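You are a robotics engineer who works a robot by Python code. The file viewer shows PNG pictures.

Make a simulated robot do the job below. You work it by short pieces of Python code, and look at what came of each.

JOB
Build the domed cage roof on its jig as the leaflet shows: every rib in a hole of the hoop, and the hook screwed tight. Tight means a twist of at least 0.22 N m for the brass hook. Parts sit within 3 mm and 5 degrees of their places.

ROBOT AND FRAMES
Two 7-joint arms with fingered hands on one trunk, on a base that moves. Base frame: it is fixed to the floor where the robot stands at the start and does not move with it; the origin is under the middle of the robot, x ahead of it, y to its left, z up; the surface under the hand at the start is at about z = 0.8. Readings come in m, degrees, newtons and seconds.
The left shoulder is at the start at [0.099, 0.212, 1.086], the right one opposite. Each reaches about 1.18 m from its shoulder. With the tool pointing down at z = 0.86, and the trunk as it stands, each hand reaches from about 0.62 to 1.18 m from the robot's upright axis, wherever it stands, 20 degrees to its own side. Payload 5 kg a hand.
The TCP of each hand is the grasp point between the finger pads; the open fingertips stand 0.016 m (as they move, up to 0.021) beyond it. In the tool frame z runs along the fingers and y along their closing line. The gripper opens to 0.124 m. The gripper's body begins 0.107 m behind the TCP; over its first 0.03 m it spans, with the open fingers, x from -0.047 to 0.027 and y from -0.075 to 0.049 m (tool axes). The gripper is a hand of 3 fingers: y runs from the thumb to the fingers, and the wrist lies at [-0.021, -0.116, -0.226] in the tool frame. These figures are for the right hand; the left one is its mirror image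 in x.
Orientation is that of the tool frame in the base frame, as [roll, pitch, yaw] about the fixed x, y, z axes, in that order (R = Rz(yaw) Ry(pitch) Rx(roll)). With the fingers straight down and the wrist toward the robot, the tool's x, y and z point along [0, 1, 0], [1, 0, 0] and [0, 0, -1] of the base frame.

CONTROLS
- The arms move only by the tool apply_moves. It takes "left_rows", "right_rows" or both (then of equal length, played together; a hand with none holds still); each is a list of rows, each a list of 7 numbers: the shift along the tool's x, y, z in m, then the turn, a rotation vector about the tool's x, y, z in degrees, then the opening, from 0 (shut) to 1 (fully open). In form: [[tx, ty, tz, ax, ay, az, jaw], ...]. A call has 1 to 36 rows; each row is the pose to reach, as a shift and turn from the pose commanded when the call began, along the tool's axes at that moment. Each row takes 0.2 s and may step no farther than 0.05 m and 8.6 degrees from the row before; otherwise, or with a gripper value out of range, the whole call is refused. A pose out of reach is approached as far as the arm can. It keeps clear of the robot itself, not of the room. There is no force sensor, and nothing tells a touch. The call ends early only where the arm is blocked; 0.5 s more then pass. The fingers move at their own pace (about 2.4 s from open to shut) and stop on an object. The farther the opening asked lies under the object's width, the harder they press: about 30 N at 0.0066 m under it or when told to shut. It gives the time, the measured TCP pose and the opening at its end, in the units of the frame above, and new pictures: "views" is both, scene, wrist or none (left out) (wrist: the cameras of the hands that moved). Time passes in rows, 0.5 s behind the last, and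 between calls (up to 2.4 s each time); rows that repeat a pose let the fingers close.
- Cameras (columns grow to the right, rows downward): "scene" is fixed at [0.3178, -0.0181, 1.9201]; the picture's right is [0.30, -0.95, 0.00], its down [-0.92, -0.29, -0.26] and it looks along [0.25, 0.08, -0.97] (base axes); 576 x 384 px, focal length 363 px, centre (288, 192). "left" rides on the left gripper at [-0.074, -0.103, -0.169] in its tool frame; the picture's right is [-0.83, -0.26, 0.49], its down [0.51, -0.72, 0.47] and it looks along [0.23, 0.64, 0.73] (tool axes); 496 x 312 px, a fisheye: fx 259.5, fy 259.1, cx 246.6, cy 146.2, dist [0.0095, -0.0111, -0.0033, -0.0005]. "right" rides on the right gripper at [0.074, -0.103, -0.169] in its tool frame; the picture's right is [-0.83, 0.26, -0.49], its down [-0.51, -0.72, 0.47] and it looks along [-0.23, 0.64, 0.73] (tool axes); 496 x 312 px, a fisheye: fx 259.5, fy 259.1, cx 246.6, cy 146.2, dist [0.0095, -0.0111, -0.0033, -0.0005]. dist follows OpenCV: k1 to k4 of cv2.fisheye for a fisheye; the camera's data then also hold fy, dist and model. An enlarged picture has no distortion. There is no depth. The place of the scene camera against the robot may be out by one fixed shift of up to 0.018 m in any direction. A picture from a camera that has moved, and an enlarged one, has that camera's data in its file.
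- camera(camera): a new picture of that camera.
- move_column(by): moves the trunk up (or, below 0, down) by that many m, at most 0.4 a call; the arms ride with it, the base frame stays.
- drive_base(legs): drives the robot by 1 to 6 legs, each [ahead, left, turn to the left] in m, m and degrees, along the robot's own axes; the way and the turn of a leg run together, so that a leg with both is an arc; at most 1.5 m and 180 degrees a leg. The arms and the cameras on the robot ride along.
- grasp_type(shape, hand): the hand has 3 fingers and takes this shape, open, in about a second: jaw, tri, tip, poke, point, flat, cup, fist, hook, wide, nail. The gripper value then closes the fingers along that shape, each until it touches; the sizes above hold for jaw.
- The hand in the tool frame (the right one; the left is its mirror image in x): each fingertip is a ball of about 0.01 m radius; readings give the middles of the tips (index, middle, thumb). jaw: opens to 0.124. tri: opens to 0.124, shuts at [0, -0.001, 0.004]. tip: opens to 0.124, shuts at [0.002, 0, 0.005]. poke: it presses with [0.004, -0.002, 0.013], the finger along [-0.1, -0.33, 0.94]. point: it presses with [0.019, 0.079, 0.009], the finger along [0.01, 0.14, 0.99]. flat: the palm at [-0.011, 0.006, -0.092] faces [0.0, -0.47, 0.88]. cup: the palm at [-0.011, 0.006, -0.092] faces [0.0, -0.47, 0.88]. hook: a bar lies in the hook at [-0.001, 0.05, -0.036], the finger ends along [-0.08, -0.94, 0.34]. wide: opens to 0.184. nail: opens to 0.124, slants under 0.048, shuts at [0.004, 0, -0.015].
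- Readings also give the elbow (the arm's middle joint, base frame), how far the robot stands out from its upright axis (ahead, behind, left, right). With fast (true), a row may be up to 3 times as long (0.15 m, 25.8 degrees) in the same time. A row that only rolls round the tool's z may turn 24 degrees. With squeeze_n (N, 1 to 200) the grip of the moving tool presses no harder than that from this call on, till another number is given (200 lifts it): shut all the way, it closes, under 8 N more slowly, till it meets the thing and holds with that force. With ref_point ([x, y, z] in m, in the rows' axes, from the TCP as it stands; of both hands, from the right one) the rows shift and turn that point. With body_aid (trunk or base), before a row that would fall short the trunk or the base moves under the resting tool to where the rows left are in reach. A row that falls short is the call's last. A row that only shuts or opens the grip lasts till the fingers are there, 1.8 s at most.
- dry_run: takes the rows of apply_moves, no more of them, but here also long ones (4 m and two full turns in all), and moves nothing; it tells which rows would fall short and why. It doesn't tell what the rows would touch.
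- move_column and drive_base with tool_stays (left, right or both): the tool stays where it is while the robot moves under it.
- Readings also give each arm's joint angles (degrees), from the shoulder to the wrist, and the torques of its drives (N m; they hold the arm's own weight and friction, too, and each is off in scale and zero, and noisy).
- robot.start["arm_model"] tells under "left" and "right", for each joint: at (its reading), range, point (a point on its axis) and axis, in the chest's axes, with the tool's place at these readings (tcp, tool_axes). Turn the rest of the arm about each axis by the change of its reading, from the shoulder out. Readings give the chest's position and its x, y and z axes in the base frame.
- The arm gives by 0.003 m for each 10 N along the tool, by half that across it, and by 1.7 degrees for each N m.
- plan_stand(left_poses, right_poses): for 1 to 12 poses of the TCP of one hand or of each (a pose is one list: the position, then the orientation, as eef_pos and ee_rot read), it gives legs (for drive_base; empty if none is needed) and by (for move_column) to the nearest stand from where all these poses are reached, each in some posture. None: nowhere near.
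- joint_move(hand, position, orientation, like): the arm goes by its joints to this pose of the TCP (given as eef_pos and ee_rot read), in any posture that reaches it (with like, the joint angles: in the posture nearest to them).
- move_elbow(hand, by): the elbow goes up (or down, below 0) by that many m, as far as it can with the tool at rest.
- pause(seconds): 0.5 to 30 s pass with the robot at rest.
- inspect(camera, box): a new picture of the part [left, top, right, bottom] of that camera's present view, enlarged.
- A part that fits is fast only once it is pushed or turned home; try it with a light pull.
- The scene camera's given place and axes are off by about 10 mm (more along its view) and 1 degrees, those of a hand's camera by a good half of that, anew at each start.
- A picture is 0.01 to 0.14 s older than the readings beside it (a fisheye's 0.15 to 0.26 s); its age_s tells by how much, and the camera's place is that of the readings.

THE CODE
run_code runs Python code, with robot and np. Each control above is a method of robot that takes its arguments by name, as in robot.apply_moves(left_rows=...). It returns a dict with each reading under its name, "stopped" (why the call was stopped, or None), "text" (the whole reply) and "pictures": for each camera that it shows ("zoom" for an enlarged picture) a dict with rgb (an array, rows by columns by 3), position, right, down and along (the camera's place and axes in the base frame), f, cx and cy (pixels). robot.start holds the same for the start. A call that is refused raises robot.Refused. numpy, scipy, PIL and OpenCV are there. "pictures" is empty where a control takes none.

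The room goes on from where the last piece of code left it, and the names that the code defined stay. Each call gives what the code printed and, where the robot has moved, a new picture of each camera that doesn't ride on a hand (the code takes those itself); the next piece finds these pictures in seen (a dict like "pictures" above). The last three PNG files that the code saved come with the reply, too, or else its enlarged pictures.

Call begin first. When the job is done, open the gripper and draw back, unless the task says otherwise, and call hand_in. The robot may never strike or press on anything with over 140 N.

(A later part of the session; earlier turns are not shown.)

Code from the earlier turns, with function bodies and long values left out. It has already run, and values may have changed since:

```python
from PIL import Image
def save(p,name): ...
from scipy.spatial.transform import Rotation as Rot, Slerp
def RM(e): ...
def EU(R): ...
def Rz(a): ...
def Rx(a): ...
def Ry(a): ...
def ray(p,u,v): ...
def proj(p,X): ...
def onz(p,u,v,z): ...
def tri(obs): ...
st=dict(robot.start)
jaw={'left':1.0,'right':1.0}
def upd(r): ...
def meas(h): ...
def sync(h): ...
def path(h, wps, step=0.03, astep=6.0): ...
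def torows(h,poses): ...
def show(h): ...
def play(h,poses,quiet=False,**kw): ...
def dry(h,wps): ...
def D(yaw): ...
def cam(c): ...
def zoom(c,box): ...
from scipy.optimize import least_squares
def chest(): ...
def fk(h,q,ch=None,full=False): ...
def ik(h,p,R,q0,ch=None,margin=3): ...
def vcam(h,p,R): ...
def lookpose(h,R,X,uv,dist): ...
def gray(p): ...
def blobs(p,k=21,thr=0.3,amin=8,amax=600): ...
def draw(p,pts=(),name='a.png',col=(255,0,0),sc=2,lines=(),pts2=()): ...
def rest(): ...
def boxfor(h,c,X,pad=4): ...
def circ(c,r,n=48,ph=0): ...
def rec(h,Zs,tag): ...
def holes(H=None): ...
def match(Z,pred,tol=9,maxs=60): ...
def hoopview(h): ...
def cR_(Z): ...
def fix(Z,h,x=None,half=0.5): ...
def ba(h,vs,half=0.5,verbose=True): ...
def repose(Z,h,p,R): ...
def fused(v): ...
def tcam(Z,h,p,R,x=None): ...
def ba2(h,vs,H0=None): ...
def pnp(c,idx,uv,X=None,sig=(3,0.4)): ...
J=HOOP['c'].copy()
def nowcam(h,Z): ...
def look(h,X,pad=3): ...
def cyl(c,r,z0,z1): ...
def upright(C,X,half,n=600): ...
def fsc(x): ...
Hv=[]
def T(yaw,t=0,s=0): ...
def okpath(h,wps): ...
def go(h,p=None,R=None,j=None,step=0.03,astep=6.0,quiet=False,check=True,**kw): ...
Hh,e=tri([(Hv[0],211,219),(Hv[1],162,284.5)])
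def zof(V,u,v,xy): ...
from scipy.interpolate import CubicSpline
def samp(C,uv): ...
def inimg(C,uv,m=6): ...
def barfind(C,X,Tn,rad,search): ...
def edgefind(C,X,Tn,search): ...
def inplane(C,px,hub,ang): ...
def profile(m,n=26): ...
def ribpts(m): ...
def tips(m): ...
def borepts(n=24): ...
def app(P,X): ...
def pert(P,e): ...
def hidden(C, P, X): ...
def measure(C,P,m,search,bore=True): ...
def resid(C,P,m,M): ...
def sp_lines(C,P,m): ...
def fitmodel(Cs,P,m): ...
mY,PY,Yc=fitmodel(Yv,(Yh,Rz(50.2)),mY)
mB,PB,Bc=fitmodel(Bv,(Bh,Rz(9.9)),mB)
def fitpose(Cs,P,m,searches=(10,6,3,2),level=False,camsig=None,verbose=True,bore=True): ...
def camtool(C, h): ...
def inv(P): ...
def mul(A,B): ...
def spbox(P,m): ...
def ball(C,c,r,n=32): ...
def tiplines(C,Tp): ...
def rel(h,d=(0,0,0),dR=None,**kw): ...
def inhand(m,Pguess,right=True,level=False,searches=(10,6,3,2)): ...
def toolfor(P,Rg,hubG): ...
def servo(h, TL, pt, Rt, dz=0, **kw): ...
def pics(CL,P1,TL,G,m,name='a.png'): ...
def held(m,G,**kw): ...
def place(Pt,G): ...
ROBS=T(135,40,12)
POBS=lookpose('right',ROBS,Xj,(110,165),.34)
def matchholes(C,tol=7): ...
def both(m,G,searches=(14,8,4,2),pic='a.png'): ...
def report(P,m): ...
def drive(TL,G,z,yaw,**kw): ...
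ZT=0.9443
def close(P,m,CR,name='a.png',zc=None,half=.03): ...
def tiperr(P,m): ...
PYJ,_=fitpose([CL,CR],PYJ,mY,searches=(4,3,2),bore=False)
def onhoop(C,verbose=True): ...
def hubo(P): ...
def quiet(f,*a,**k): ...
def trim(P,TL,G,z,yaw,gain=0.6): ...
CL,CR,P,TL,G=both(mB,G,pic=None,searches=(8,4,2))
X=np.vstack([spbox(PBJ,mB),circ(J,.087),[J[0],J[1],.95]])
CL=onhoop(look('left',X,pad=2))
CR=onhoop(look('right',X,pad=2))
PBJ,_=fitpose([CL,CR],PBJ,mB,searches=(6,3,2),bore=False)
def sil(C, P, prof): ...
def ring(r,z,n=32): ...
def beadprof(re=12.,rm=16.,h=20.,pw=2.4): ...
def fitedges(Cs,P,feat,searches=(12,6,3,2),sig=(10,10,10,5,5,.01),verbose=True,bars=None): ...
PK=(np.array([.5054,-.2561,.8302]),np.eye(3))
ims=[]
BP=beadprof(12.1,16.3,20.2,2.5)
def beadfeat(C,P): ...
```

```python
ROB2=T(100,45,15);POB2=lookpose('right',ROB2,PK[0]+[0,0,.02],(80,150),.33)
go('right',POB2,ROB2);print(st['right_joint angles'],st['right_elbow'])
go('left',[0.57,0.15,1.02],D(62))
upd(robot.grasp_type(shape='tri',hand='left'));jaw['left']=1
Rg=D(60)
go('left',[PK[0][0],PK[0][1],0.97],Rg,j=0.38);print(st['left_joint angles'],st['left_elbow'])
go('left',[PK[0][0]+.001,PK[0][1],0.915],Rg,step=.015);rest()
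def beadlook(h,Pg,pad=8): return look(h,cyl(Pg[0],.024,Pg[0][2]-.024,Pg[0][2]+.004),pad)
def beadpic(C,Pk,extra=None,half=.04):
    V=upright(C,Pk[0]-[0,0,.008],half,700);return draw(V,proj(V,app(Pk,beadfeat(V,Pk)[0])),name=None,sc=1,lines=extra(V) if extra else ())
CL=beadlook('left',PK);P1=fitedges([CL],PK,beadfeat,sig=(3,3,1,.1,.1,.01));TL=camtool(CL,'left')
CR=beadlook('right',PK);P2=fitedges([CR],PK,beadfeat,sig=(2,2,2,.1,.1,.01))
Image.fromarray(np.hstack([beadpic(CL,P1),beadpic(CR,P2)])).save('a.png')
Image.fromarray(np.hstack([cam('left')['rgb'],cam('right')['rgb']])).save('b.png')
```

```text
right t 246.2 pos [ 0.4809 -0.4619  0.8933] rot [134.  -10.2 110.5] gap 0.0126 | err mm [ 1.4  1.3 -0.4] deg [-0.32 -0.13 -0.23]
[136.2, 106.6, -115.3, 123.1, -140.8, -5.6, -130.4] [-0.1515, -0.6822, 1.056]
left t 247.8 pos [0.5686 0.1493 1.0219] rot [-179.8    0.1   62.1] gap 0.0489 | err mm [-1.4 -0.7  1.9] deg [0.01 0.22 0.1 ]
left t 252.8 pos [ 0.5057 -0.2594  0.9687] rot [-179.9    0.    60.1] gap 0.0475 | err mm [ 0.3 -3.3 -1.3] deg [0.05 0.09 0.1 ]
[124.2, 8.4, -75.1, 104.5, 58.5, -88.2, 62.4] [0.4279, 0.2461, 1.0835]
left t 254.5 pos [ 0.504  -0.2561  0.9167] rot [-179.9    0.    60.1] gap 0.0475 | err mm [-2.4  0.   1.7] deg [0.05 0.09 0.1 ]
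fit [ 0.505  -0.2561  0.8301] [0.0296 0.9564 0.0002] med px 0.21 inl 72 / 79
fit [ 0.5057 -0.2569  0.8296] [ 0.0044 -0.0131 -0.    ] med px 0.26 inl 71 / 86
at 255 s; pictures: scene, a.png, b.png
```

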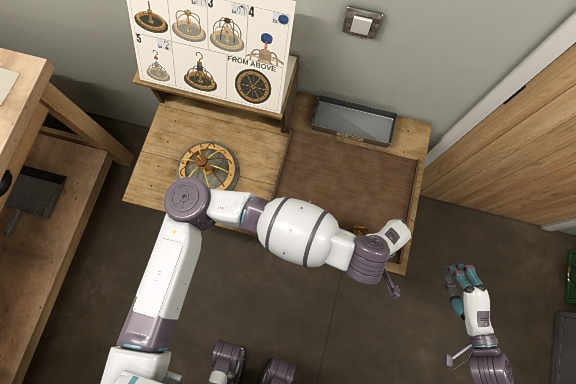

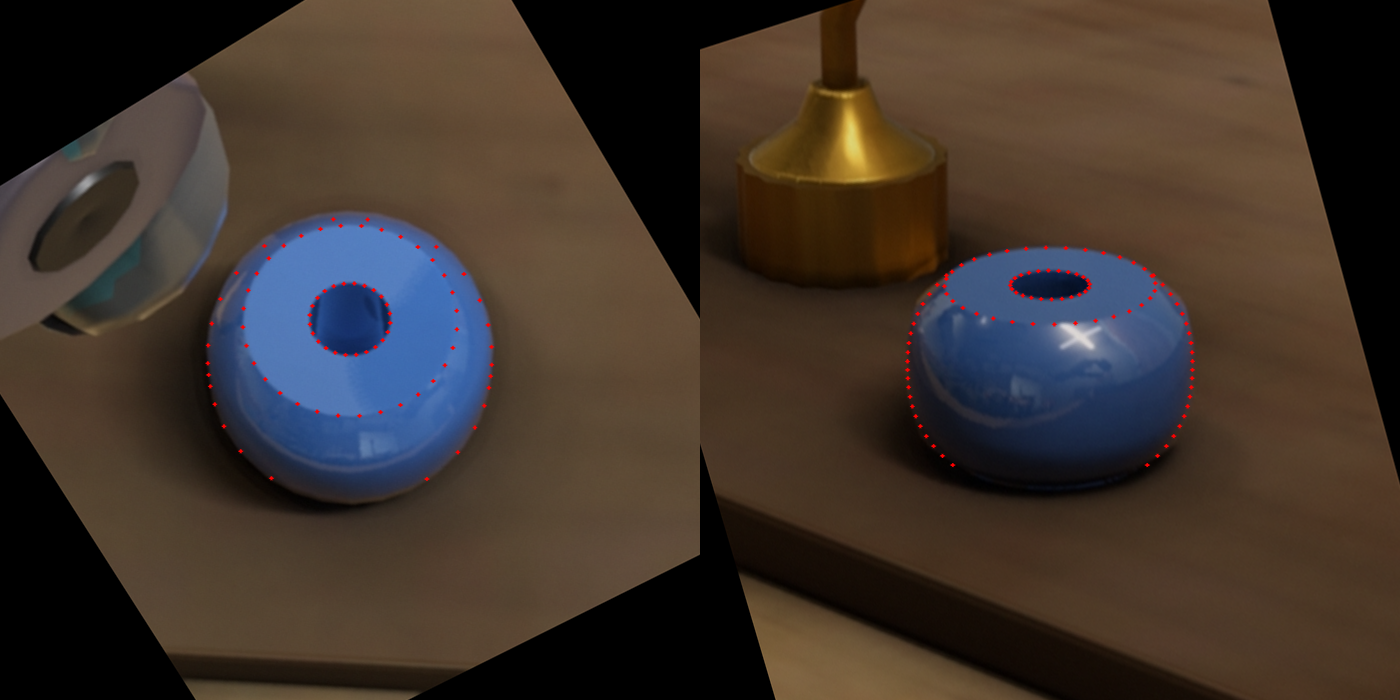

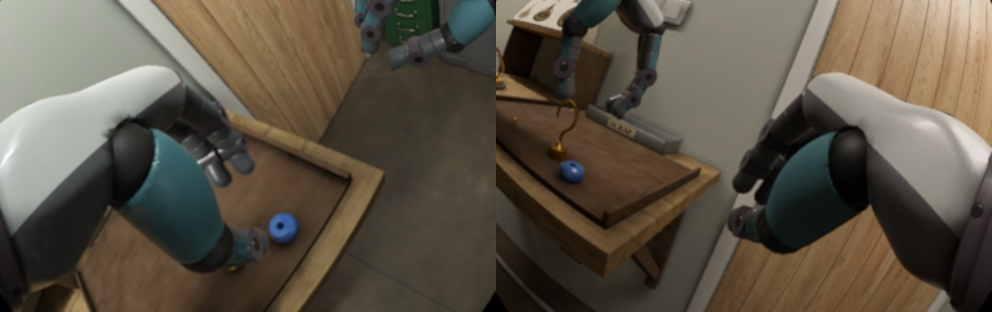

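```python
HC=look('right',cyl(Hh,.028,.805,.90));save(HC,'a.png')
E,e=tri([(Hv[0],158,139),(Hv[1],87,270),(Hv[2],219,209)]);print(E,e)
Hb=np.array([.5324,-.1924,.8095]);d=E-Hb;az=np.degrees(np.arctan2(-d[1],-d[0]));print(az,np.hypot(*d[:2]))
px=[(158,139),(155,120),(168,108),(200,107),(240,125),(275,155),(292,182),(284,199),(255,203),(222,202),(213,210)]
print(inplane(Hv[0],px,Hb,az))
```

```text
[ 0.5319 -0.1743  0.8639] [array([-2. ,  2.4]), array([-1.3, -2.9]), array([ 0.1, -0.4])]
-88.32942525781387 0.01811083494341927
[[-17.6417  56.1232]
 [-18.9472  64.9562]
 [-15.8513  74.0908]
 [ -7.6923  82.4674]
 [  3.1479  83.995 ]
 [ 13.6481  78.6982]
 [ 19.8429  69.9347]
 [ 19.0663  59.0765]
 [ 11.6492  48.8253]
 [  2.5523  39.8729]
 [  0.4718  32.5782]]
at 255 s; pictures: a.png
```

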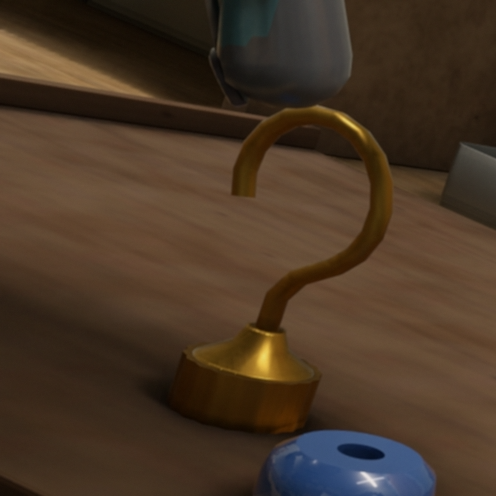

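```python
PK=(np.array([.505,-.2561,.8298]),np.eye(3))
kG=np.array([0,0.0005,-0.0017])  # bead top in tool frame
servo('left',TL,toolfor(P1,Rg,kG),Rg,0.03,step=0.012);rest()
CL=beadlook('left',PK);P1=fitedges([CL],PK,beadfeat,sig=(3,3,.3,.01,.01,.01));TL=camtool(CL,'left')
servo('left',TL,toolfor(P1,Rg,kG),Rg,0.005,step=0.006);rest()
CL=beadlook('left',PK);P1=fitedges([CL],PK,beadfeat,sig=(3,3,1,.01,.01,.01));TL=camtool(CL,'left');G=mul(inv(TL),P1);print('in tool',G[0]*1000)
CR=look('right',cyl(PK[0],.045,.805,.86));P2=fitedges([CR],PK,beadfeat,sig=(2,2,2,.01,.01,.01));TR=mul(P2,inv(G))
Image.fromarray(np.hstack([beadpic(CL,P1,lambda V:tiplines(V,TL)),beadpic(CR,P2,lambda V:tiplines(V,TR),.05)])).save('a.png')
```

```text
left t 256.6 pos [ 0.5077 -0.2561  0.8588] rot [-179.9   -0.1   60.1] gap 0.0475 | err mm [ 0.2 -0.   1.3] deg [0.19 0.09 0.16]
fit [ 0.5056 -0.2558  0.8288] [-0.0008  0.0005  0.    ] med px 0.3 inl 63 / 71
left t 258.5 pos [ 0.5043 -0.2567  0.8324] rot [-179.9    0.    60.1] gap 0.0475 | err mm [-1.  -0.7  1.8] deg [0.18 0.17 0.3 ]
fit [ 0.5054 -0.256   0.8292] [-0.      0.0014 -0.    ] med px 0.28 inl 70 / 82
in tool [1.4052 1.1287 2.7579]
fit [ 0.5041 -0.2581  0.8302] [0.0004 0.0003 0.    ] med px 0.28 inl 76 / 90
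at 259 s; pictures: scene, a.png
```

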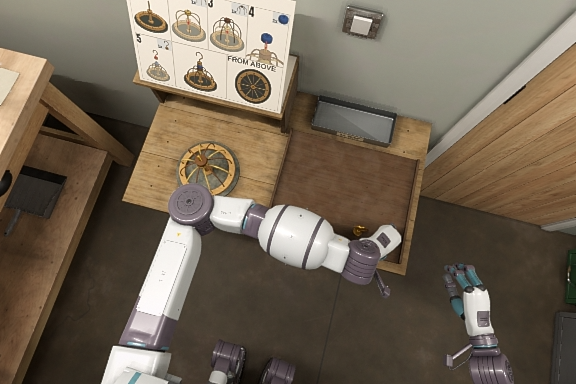

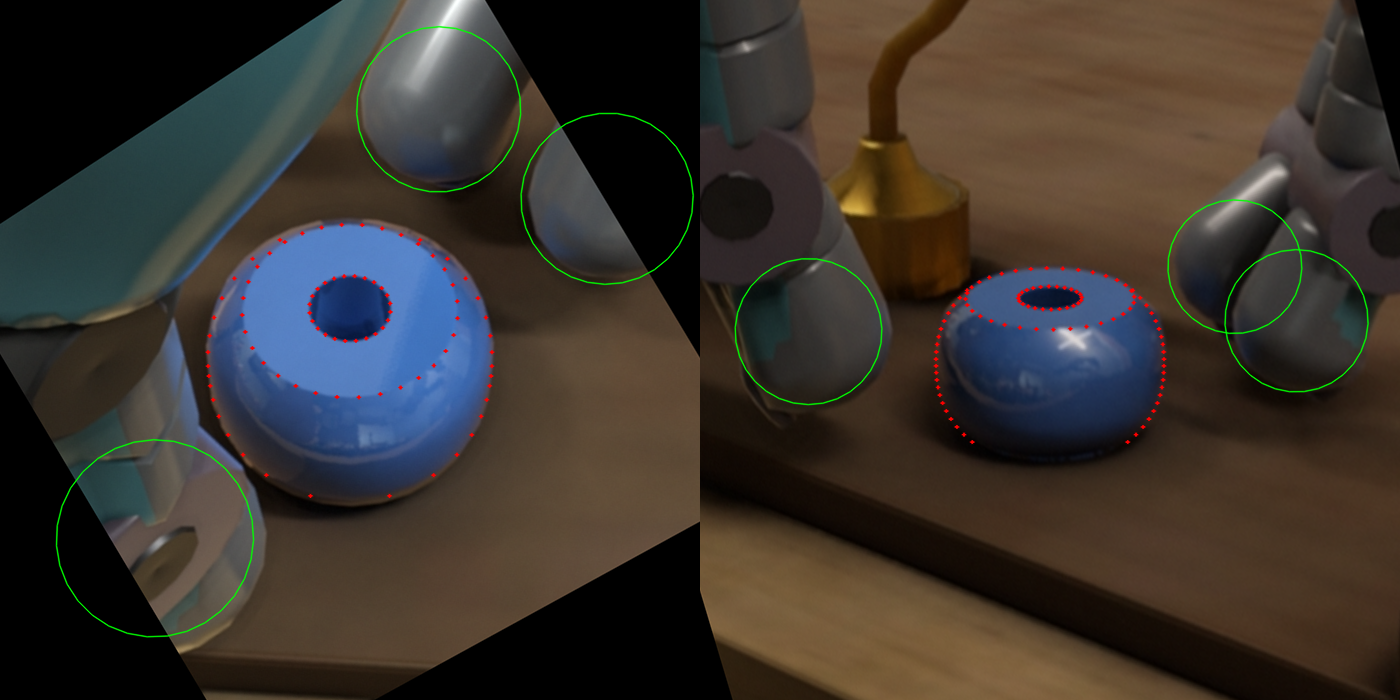

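```python
kG=np.array([0,0.001,-0.0016])
e=toolfor(P1,Rg,kG)-TL[0];rel('left',e*[.7,.7,1],step=0.002);rest()
CL=beadlook('left',PK);P1=fitedges([CL],PK,beadfeat,sig=(3,3,1,.01,.01,.01));TL=camtool(CL,'left');G=mul(inv(TL),P1);print('in tool',G[0]*1000)
go('left',j=0.0,check=False,squeeze_n=10);rest();rest();print(st['left_finger_gap'],st['left_fingertips'])
rel('left',[0,0,0.02],step=0.004);rest()
def beadheld(G,sig=(3,3,3,5,5,.01)):
    Pg=mul(meas('left'),G);CL=beadlook('left',Pg);TL=camtool(CL,'left');P1=fitedges([CL],mul(TL,G),beadfeat,sig=sig);G=mul(inv(TL),P1);print('in tool',G[0]*1000,G[1][:,2]);return CL,P1,TL,G
CL,P1,TL,G=beadheld(G)
CR=look('right',cyl(PK[0],.045,.805,.875));P2=fitedges([CR],P1,beadfeat,sig=(2,2,2,5,5,.01));TR=mul(P2,inv(G))
Image.fromarray(np.hstack([beadpic(CL,P1,lambda V:tiplines(V,TL)),beadpic(CR,P2,lambda V:tiplines(V,TR),.05)])).save('a.png')
```

```text
left t 259.9 pos [ 0.5055 -0.255   0.8277] rot [-179.9    0.    60.1] gap 0.0475 | err mm [-0.3  0.2  1.5] deg [0.18 0.17 0.3 ]
fit [ 0.5058 -0.2556  0.8285] [-0.0013  0.0006  0.    ] med px 0.33 inl 70 / 87
in tool [-0.7038  0.8436 -1.0539]
left t 261.9 pos [ 0.5054 -0.255   0.8278] rot [-179.9    0.    60.1] gap 0.0252 | err mm [-0.4  0.2  1.6] deg [0.18 0.17 0.3 ]
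0.0242 [[-0.0123, 0.0182, 0.0051], [0.0118, 0.0201, 0.0054], [0.0001, -0.0249, 0.0028]]
left t 264.3 pos [ 0.5047 -0.2537  0.8482] rot [-179.9    0.    60.1] gap 0.0229 | err mm [-1.1  1.5  2. ] deg [0.18 0.17 0.3 ]
fit [ 0.5049 -0.2545  0.8484] [-1.206   0.3376 -0.0742] med px 0.27 inl 72 / 82
in tool [-0.1585 -0.0686 -1.033 ] [ 0.021  -0.0073 -0.9998]
fit [ 0.522  -0.2397  0.8418] [-0.2395 -2.197  -0.0899] med px 0.39 inl 58 / 77
at 265 s; pictures: scene, a.png
```

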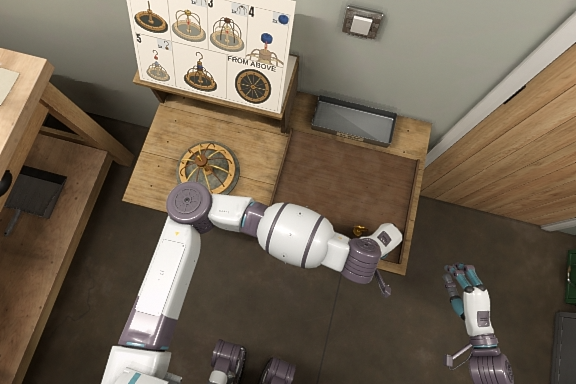

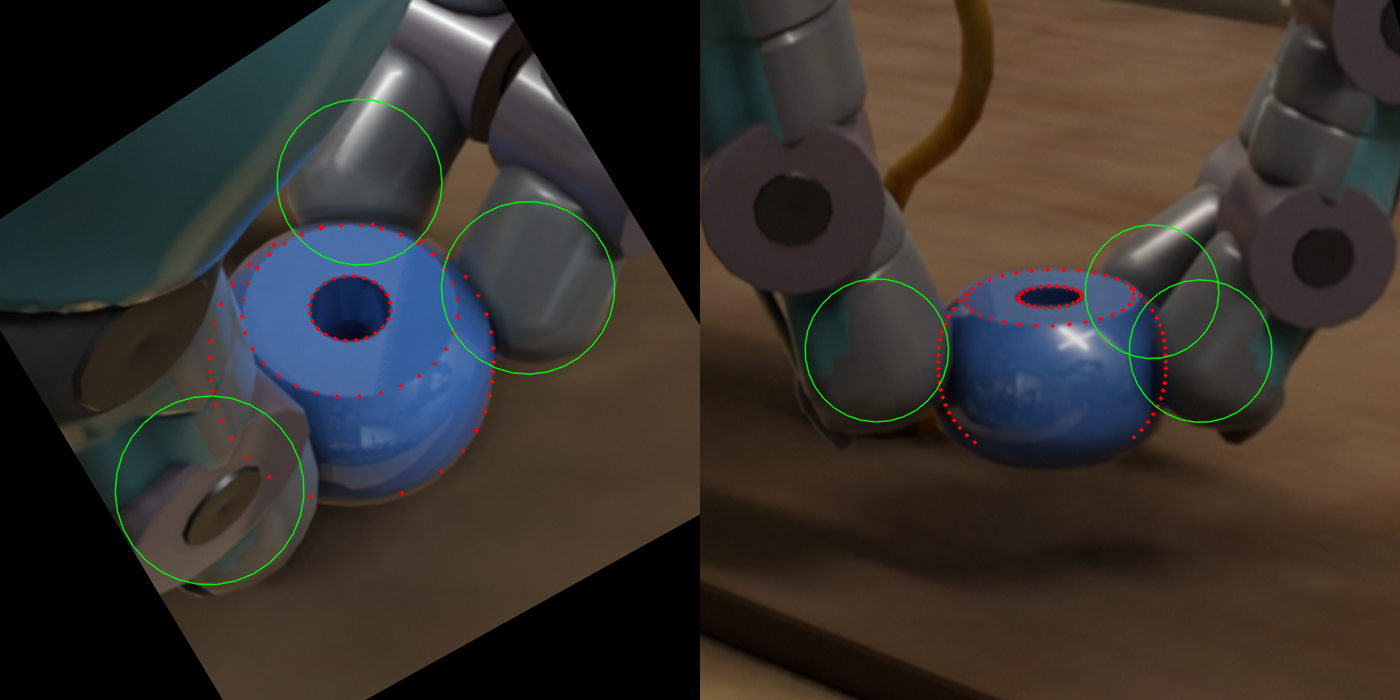

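```python
rel('left',[0,0,0.15],step=0.015)
Rk=D(78)
go('left',[J[0]-.03,J[1]+.04,1.01],Rk,step=0.025);rest()
go('right',[0.55,-0.40,1.03],T(100,35));go('right',[0.55,-0.12,1.05],T(115,32));go('right',POBS+[-0.03,-0.03,0.07],ROBS);go('right',POBS,ROBS,step=.02);rest()
XJ=np.vstack([spbox(PBJ,mB),circ(J,.087),[J[0],J[1],.965]])
def sub(h,Cref,X,pad=3):
    Z=look(h,X,pad)
    for k in('position','right','down','along'): Z[k]=Cref[k]
    return Z
def jigcams():
    return onhoop(look('left',XJ,pad=2)),onhoop(look('right',XJ,pad=2))
CLj,CRj=jigcams()
ims=[];Zs=[]
for h,C in(('left',CLj),('right',CRj)):
    Z=sub(h,C,cyl(J,.022,.912,.95));Zs.append(Z);V=upright(Z,[J[0],J[1],.932],.025,800)
    ims.append(draw(V,name=None,sc=1,lines=[proj(V,np.vstack([c,c[:1]])) for c in(circ([J[0],J[1],ZT],.003),circ([J[0],J[1],ZT-.001],.004),circ([J[0],J[1],.9161],.004),app(PBJ,circ([0,0,-.0007],.0178)))]))
Image.fromarray(np.hstack(ims)).save('a.png')
CL,P1,TL,G=beadheld(G)
```

```text
left t 267.4 pos [ 0.5056 -0.2547  0.9982] rot [180.    0.   59.7] gap 0.0229 | err mm [-0.2  0.5  2. ] deg [ 0.13  0.08 -0.1 ]
left t 272.8 pos [0.548  0.3694 1.0102] rot [179.8  -0.3  78. ] gap 0.0232 | err mm [-0.1  1.7  0.2] deg [ 0.25 -0.26 -0.  ]
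right t 274.9 pos [ 0.5493 -0.3995  1.0304] rot [145.3   0.5  99.8] gap 0.0126 | err mm [-0.7  0.5  0.4] deg [-0.54  0.21 -0.2 ]
right t 277.3 pos [ 0.5516 -0.1188  1.0518] rot [147.9   0.5 114.6] gap 0.0126 | err mm [1.6 1.2 1.8] deg [-0.41 -0.3  -0.4 ]
right t 279.7 pos [0.5989 0.1208 1.0063] rot [139.9  -8.9 142.4] gap 0.0126 | err mm [-0.3 -0.3 -1.5] deg [-0.57  0.1  -0.3 ]
right t 281.3 pos [0.6286 0.1502 0.9372] rot [139.9  -8.9 142.4] gap 0.0126 | err mm [-0.6 -0.9 -0.6] deg [-0.57  0.1  -0.3 ]
jig [] [-0.6834  0.8702  0.0082  0.1203  0.0224 -0.0748] inl 260 / 289
jig [] [ 0.1384  0.2943  0.8989 -0.0838 -0.0512 -0.1581] inl 259 / 297
fit [0.5487 0.3688 1.0106] [ 0.6207 -1.7307 17.7954] med px 0.19 inl 69 / 76
in tool [ 0.2996  0.8754 -0.1783] [-0.0207 -0.0182 -0.9996]
at 282 s; pictures: scene, a.png
```

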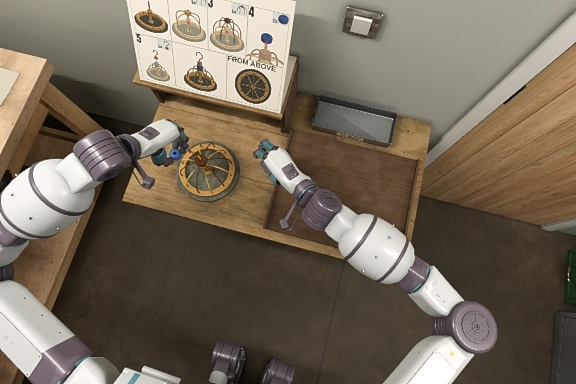

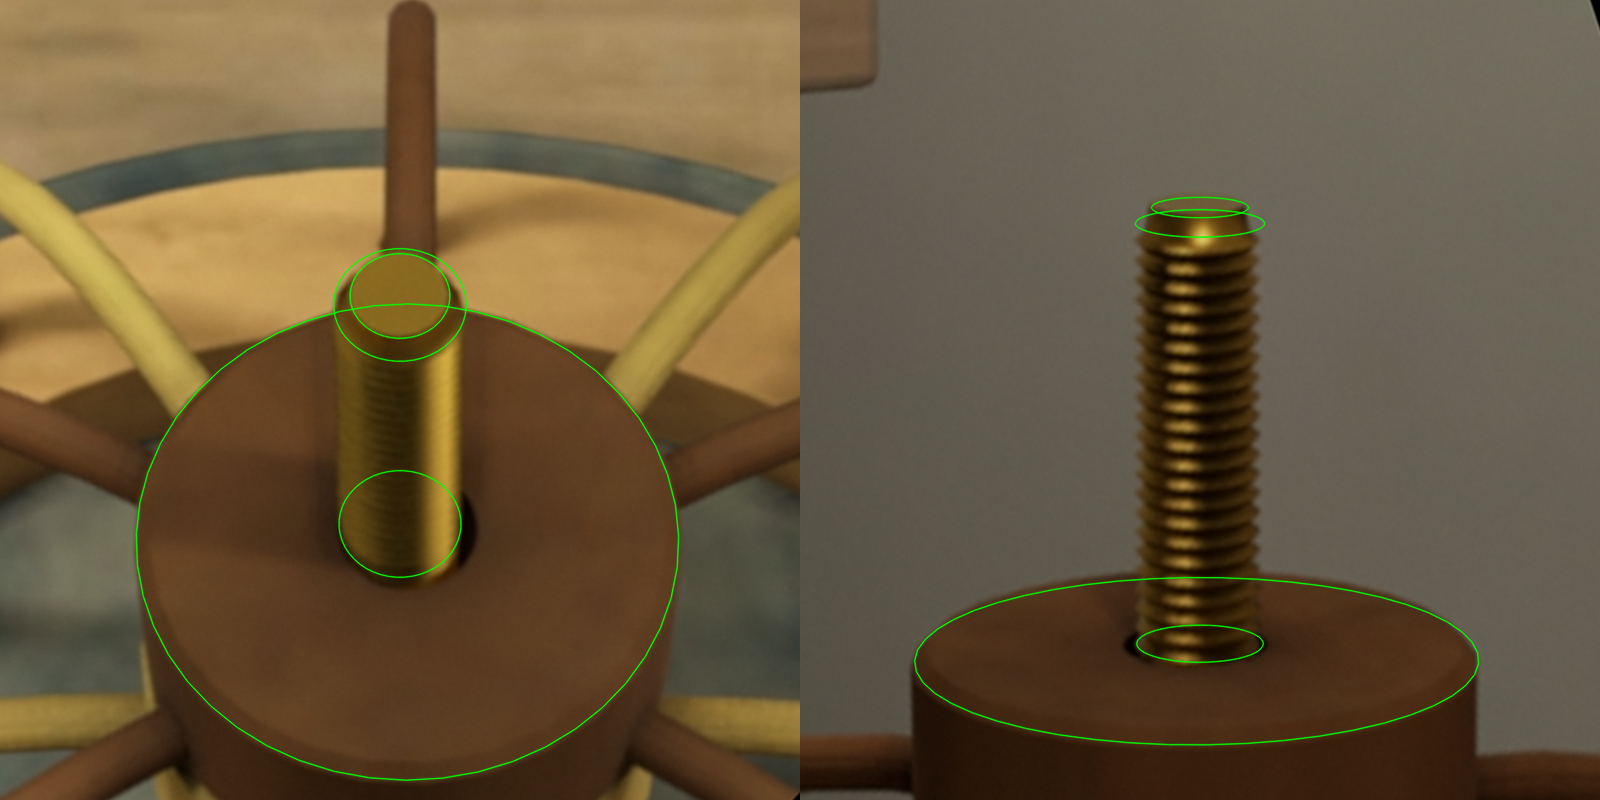

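```python
def beadboth(G,pic='a.png'):
    CLj,CRj=quiet(jigcams);TL=camtool(CLj,'left');Pg=mul(TL,G)
    X=cyl(Pg[0],.024,Pg[0][2]-.034,Pg[0][2]+.004)
    CL=sub('left',CLj,X);CR=sub('right',CRj,X)
    P=fitedges([CL,CR],Pg,beadfeat,sig=(3,3,3,3,3,.01),searches=(12,8,4,3));G=mul(inv(TL),P)
    b=app(P,np.array([0,0,-.0202]));print('bottom off',(b-J)[:2]*1000,'z',b[2],'tilt',np.degrees(P[1][:2,2]),'in tool',G[0]*1000,G[1][:,2])
    if pic: Image.fromarray(np.hstack([beadpic(C,P,lambda V:[proj(V,circ([J[0],J[1],ZT-.001],.004))],.03) for C in(CL,CR)])).save(pic)
    return P,TL,G
def trimv(P,TL,G,z,gain=0.65,zg=1.0,rg=None,ref=np.zeros(3),step=0.003,xy=None):
    # bring the object's axis upright over the rod, keeping its yaw; ref = point of the object that is centred
    a=P[1][:,2];rv=np.cross(a,[0,0,1.])*(gain if rg is None else rg);Rn=Rot.from_rotvec(rv).as_matrix()@P[1]
    b=app(P,ref);t=np.array([*(J[:2] if xy is None else xy),z]);bn=b+(t-b)*[gain,gain,zg]
    pt,Rt=place((bn-Rn@ref,Rn),G);return servo('left',TL,pt,Rt,step=step,quiet=True)
KB=np.array([0,0,-.0202])
TL=camtool(CLj,'left');G=(G[0],Rk.T@Rz(18))
trimv(mul(TL,G),TL,G,ZT+0.008,1.0,ref=KB,step=.012);rest()
P,TL,G=beadboth(G)
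trimv(P,TL,G,ZT+0.003,0.7,ref=KB);rest()
P,TL,G=beadboth(G)
```

```text
fit [0.5768 0.3256 0.9751] [ 0.2924 -1.0104 17.9708] med px 0.42 inl 117 / 152
bottom off [-1.0027 -1.9246] z 0.9548988433404546 tilt [-0.8709 -0.5898] in tool [ 0.2951  0.8658 -0.139 ] [-0.0144 -0.0176 -0.9997]
fit [0.5778 0.3278 0.9665] [-0.434   0.8978 17.9559] med px 0.4 inl 115 / 154
bottom off [-0.6299 -0.1821] z 0.9462690494124625 tilt [0.7202 0.6896] in tool [ 0.4389  1.2918 -0.018 ] [ 0.0015  0.0008 -1.    ]
at 285 s; pictures: scene, a.png
```

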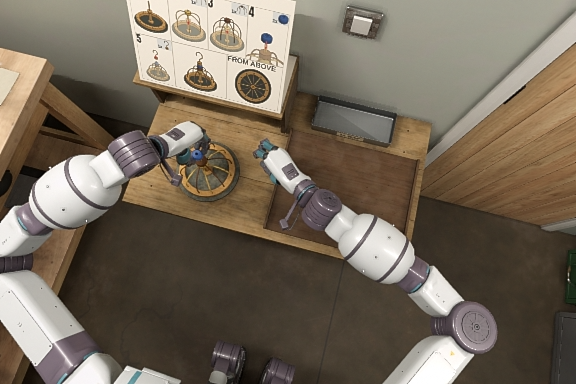

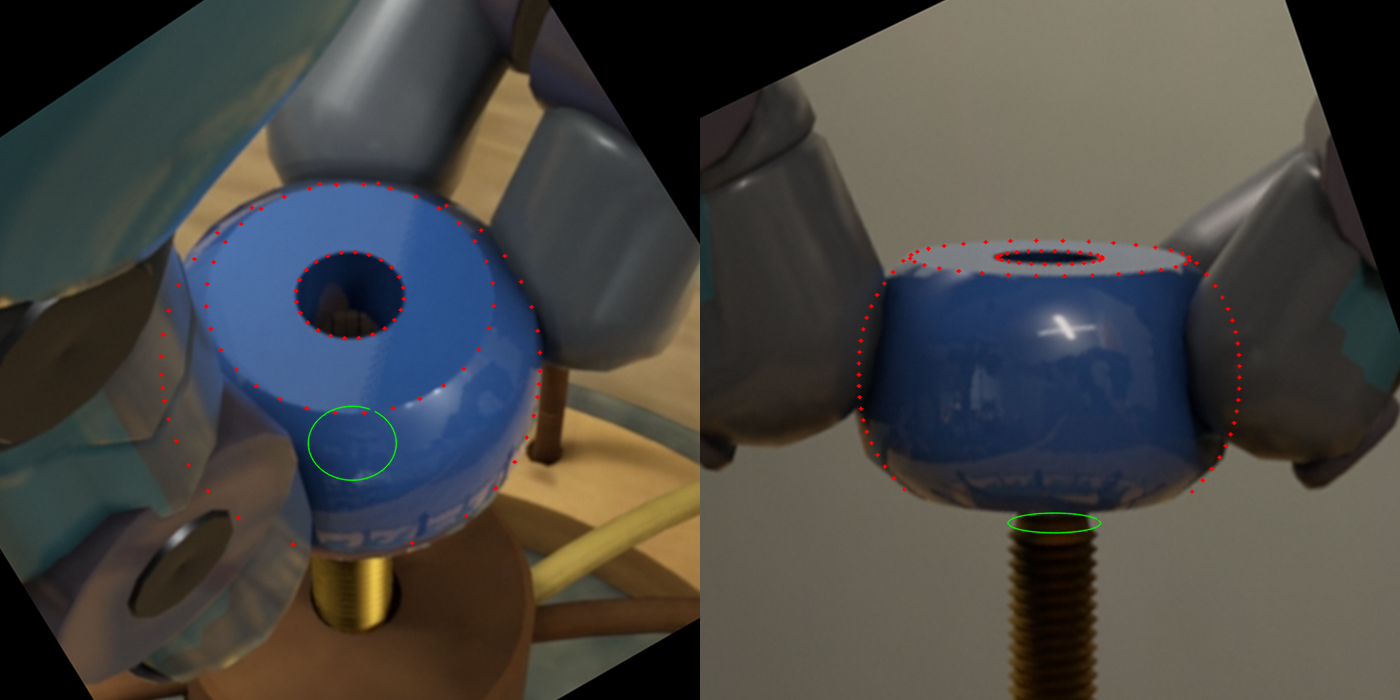

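```python
trimv(P,TL,G,ZT+0.0015,0.6,ref=KB,rg=0.5);rest()
P,TL,G=beadboth(G,None)
if np.linalg.norm((app(P,KB)-J)[:2])<0.0008:
    rel('left',[0,0,-0.008],step=0.001);rest()
P,TL,G=beadboth(G)
```

```text
fit [0.5777 0.328  0.9664] [ 0.0514  0.5223 17.9782] med px 0.34 inl 125 / 156
bottom off [-0.5825  0.2706] z 0.9462120168847218 tilt [0.5127 0.1124] in tool [ 0.3548  1.1766 -0.1327] [ 0.0025  0.0031 -1.    ]
left t 288.2 pos [0.5783 0.3274 0.9577] rot [-179.6    0.    78. ] gap 0.0235 | err mm [-0.4  0.   1.8] deg [ 0.21 -0.13 -0.  ]
fit [0.5793 0.3278 0.9583] [-0.0841  0.6139 17.9399] med px 0.4 inl 110 / 152
bottom off [0.9395 0.0002] z 0.9380697549199482 tilt [0.5582 0.2691] in tool [ 0.3373  1.1649 -0.1751] [ 0.0056  0.0024 -1.    ]
at 289 s; pictures: scene, a.png
```

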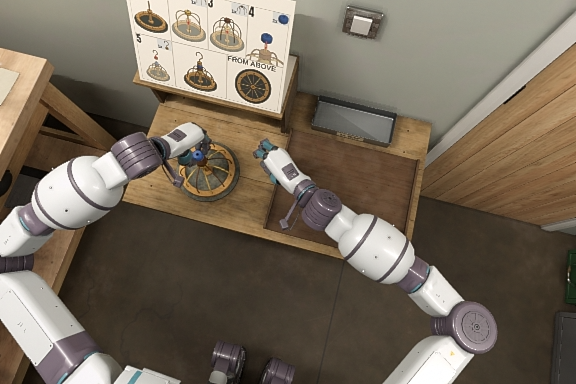

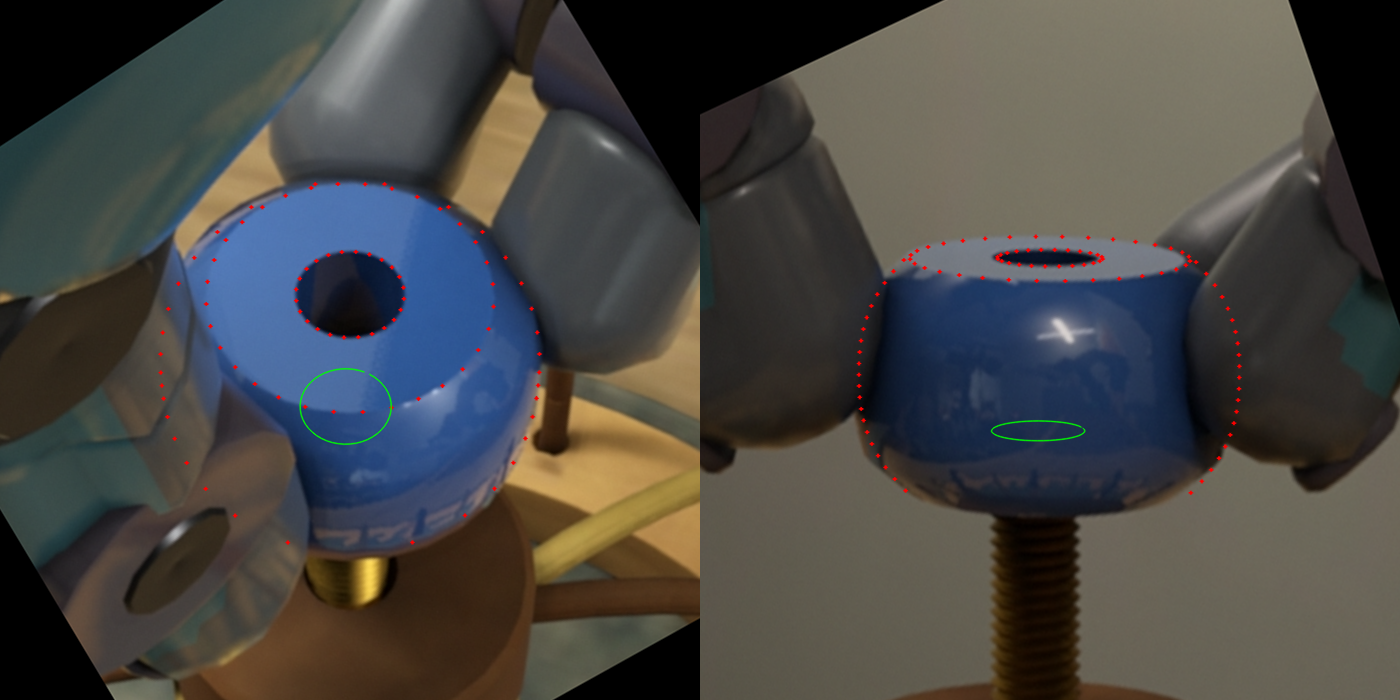

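```python
trimv(P,TL,G,0.926,0.7,ref=KB,rg=0.4,step=.002);rest()
P,TL,G=beadboth(G,None)
trimv(P,TL,G,0.9162,0.6,ref=KB,rg=0.3,step=.002);rest()
P,TL,G=beadboth(G)
```

```text
fit [0.5779 0.3271 0.9463] [ 1.0364  0.2882 17.9669] med px 0.35 inl 117 / 154
bottom off [-0.4124 -0.3099] z 0.9261061479719884 tilt [ 0.5938 -0.8969] in tool [0.1522 1.3597 0.0246] [-0.0139  0.0084 -0.9999]
fit [0.5777 0.3268 0.9365] [ 0.4731  0.6952 17.9708] med px 0.66 inl 96 / 147
bottom off [-0.7028 -0.8239] z 0.9163474361744146 tilt [ 0.8072 -0.2355] in tool [ 0.1384  1.3423 -0.0195] [-0.0083  0.0156 -0.9998]
at 293 s; pictures: scene, a.png
```

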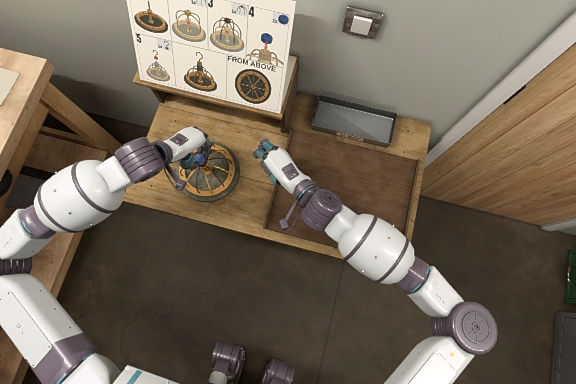

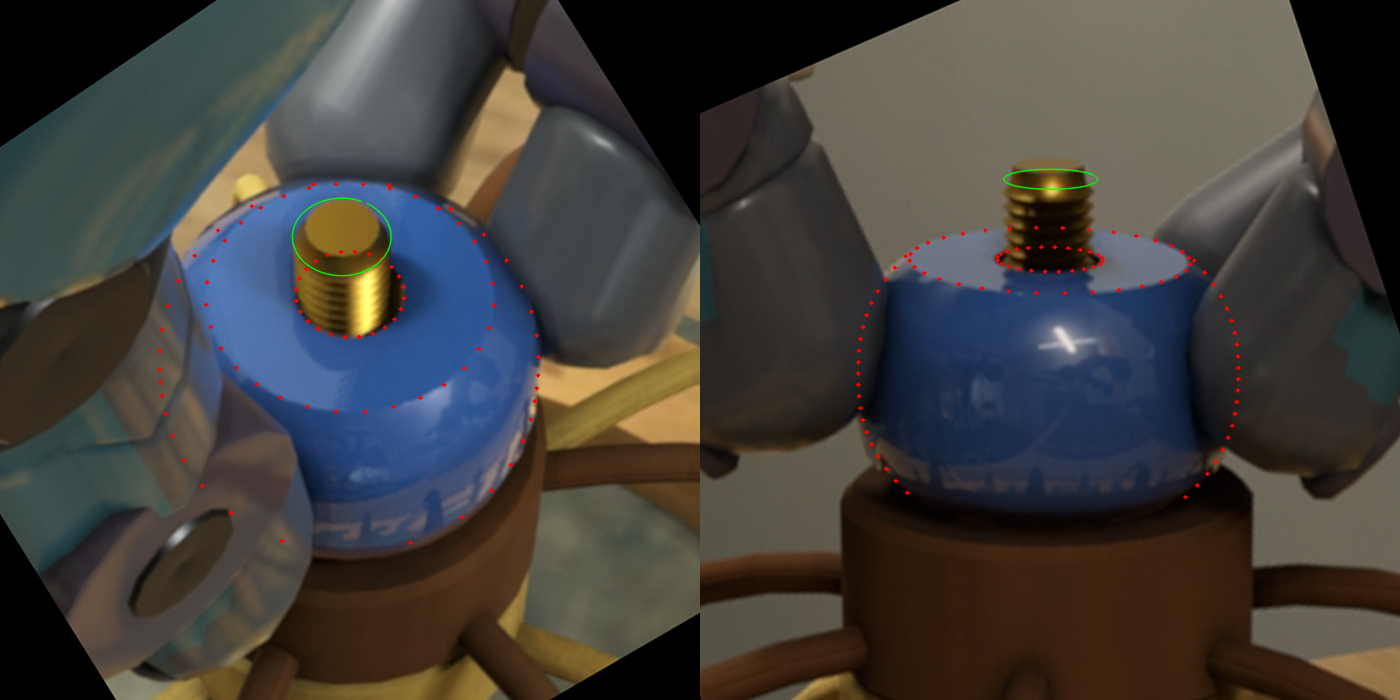

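```python
PKJ=P
go('left',j=0.36,check=False);rest()
rel('left',[0,0,0.04],step=0.008)
go('left',R=D(62),j=0.225);rest();rest();print(st['left_finger_gap'],st['left_fingertips'])
hookline=np.array([[-18,54.5],[-19.8,62],[-18.8,70],[-14.5,77.5],[-7.7,82.4],[0,84],[7.7,82.4],[14.3,78.2],[18.8,71],[20,63.5],[17.8,55.5],[12.5,49],[5.5,43.5],[1.2,38],[0,32],[0,25]])/1000
def hookoutline(Ph):
    L=[np.c_[hookline[:,0],0*hookline[:,0],hookline[:,1]]]+[np.vstack([c,c[:1]]) for c in(circ([0,0,0],.014),circ([0,0,.0145],.014))]
    return [app(Ph,l) for l in L]
p,R=meas('left');C=look('right',cyl(p,.06,p[2]-.045,p[2]+.11));V=upright(C,p+[0,0,.035],.075,900)
Ph=(p-[0,0,.017],Rz(-28))
draw(V,sc=1,lines=[proj(V,l) for l in hookoutline(Ph)]+tiplines(V,(p,R)));
```

```text
left t 294.3 pos [0.576  0.326  0.9371] rot [-179.9    0.4   78. ] gap 0.0433 | err mm [-2.2 -1.6  3.2] deg [-0.08  0.06 -0.  ]
left t 296.3 pos [0.5777 0.3278 0.9756] rot [-179.9    0.4   78. ] gap 0.0436 | err mm [-0.5  0.2  1.7] deg [-0.08  0.06 -0.  ]
left t 297.3 pos [0.5766 0.3283 0.9748] rot [179.8  -0.2  61.9] gap 0.0299 | err mm [-1.6  0.7  0.9] deg [ 0.08 -0.27 -0.1 ]
0.0292 [[-0.0119, 0.0233, 0.0055], [0.0128, 0.0241, 0.0049], [0.0001, -0.0245, 0.0027]]
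at 298 s; pictures: scene, a.png
```

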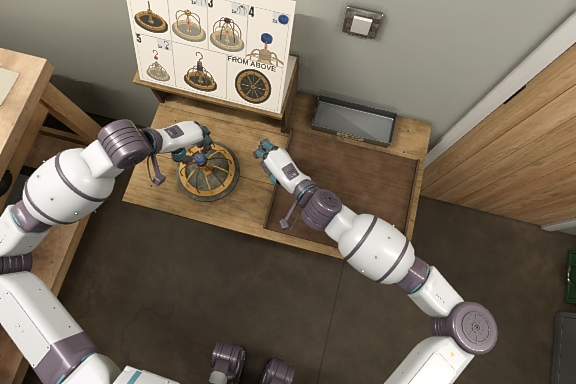

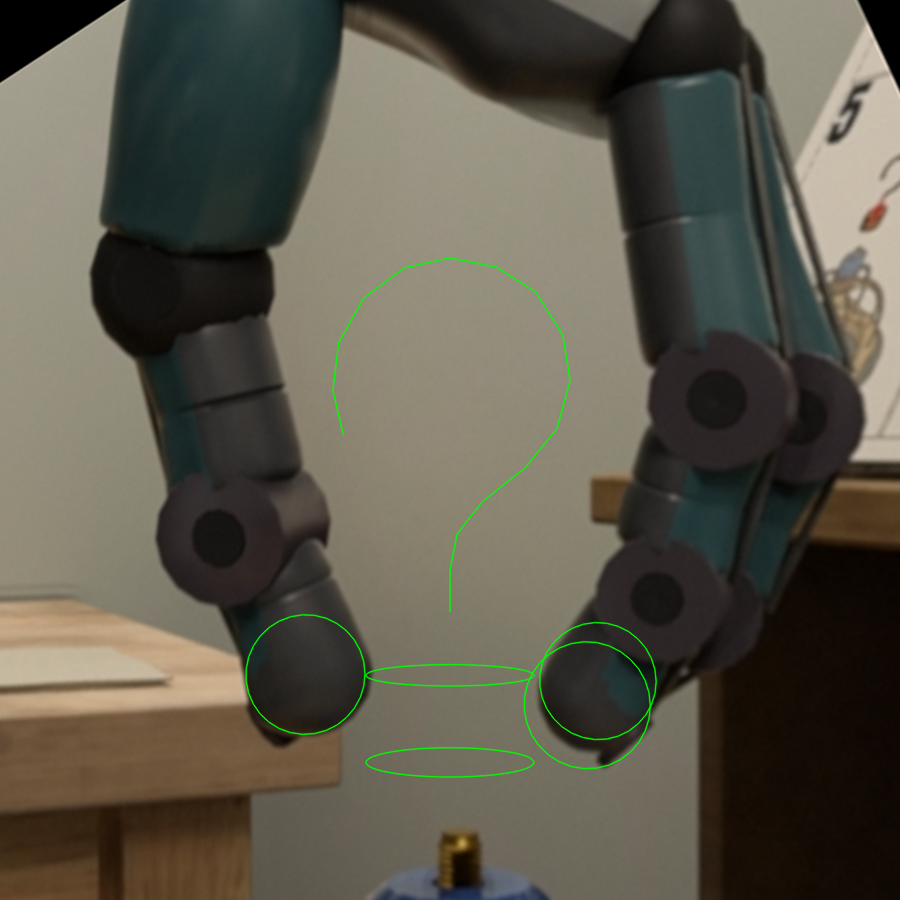

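```python
def wire(hl,n=48):
    s=np.r_[0,np.cumsum(np.linalg.norm(np.diff(hl,axis=0),axis=1))];cs=CubicSpline(s,hl);t=np.linspace(.002,s[-1]-.003,n)
    a=cs(t);d=cs(t,1);d/=np.linalg.norm(d,axis=1)[:,None]
    return np.c_[a[:,0],0*t,a[:,1]],np.c_[d[:,0],0*t,d[:,1]]
HK=dict(rn=13.9,hn=14.5,rc=12.2,hl=hookline.copy())
def hookfeat(C,P,hk=None):
    hk=hk or HK;o=P[1].T@(C['position']-P[0]);a0=np.arctan2(o[1],o[0])
    prof=np.array([[hk['rn']/1000,z,1,0] for z in np.linspace(.002,.0125,8)])
    a=a0+np.linspace(-1.3,1.3,20);tn=np.c_[-np.sin(a),np.cos(a),0*a]
    arc=lambda r,z:(np.c_[r*np.cos(a),r*np.sin(a),0*a+z]/1000,tn)
    f=[sil(C,P,prof),arc(hk['rn']-.25,hk['hn']),arc(hk['rn']-.5,0.)]
    return np.vstack([x for x,y in f]),np.vstack([y for x,y in f])
PH=(np.array([.5324,-.1924,.8097]),Rz(-88.3))
def hookpic(C,P,half=.055,n=700,zc=.04,lines=None):
    V=upright(C,app(P,np.array([0,0,zc])),half,n)
    return draw(V,proj(V,app(P,hookfeat(V,P)[0])),name=None,sc=1,lines=[proj(V,app(P,wire(HK['hl'])[0]))]+(lines(V) if lines else []))
Cs=Hv+[HC];nh=len(hookline)
for search in(10,6,3,2):
    Ms=[]
    for C in Cs:
        X,Tn=wire(HK['hl']);b=barfind(C,app(PH,X),Tn@PH[1].T,.0023,search)
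        X,Tn=hookfeat(C,PH);e=edgefind(C,app(PH,X),Tn@PH[1].T,search);Ms.append((b,e))
    hl0=HK['hl'];tg=np.gradient(hl0,axis=0);tg/=np.linalg.norm(tg,axis=1)[:,None];nm=np.c_[-tg[:,1],tg[:,0]]
    def un(x):
        hl=hl0+nm*np.r_[x[6:6+nh-2],0,0][:,None]/1000
        return dict(HK,rn=x[4],hn=x[5],hl=hl),pert(PH,np.r_[x[:3],0,0,x[3]]),[fix(C,None,np.r_[x[4+nh+3*i:7+nh+3*i],0,0,0],0) for i,C in enumerate(Cs)]
    def f(x):
        hk,PP,CC=un(x);o=[x[6:4+nh]/1.0,x[4+nh:]/1.0]
        for C,(b,e) in zip(CC,Ms):
            o.append((((proj(C,app(PP,wire(hk['hl'])[0]))-b[0])*b[1]).sum(1))[b[2]]/.5)
            o.append((((proj(C,app(PP,hookfeat(C,PP,hk)[0]))-e[0])*e[1]).sum(1))[e[2]]/1.0)
        return np.concatenate(o)
    s=least_squares(f,np.r_[0,0,0,0,HK['rn'],HK['hn'],np.zeros(nh-2+3*len(Cs))],loss='soft_l1');HK,PH,Cs=un(s.x);print(np.median(np.abs(s.fun)),s.x[:6])
print(PH[0],EU(PH[1]),HK['hl'].T*1000)
Image.fromarray(np.vstack([np.hstack([hookpic(C,PH) for C in Cs[i:i+2]]) for i in(0,2)])).save('a.png')
```

```text
0.8417276034901419 [ 1.5221 -0.4814 -1.2508  0.9928 14.006  14.5321]
0.6181512128229572 [ 0.4035  0.1356 -0.4622  0.2809 14.1501 14.489 ]
0.49014745963107026 [ 0.1734  0.0505 -0.2565  0.008  14.1953 14.2993]
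0.47852462131393064 [ 0.1421 -0.027  -0.199  -0.0239 14.2536 14.2076]
[ 0.5346 -0.1927  0.8075] [  0.       0.     -87.0422] [[-18.0894 -19.9014 -18.4854 -13.7337  -7.1065   0.0021   7.1422  13.3314  17.9721  19.7316  18.3767  13.5621   6.6276   1.9686   0.       0.    ]
 [ 54.478   61.9974  69.8935  76.7952  81.0107  82.2389  81.0403  77.2536  70.6827  63.5335  55.2218  47.9624  42.3355  37.6067  32.      25.    ]]
at 298 s; pictures: a.png
```

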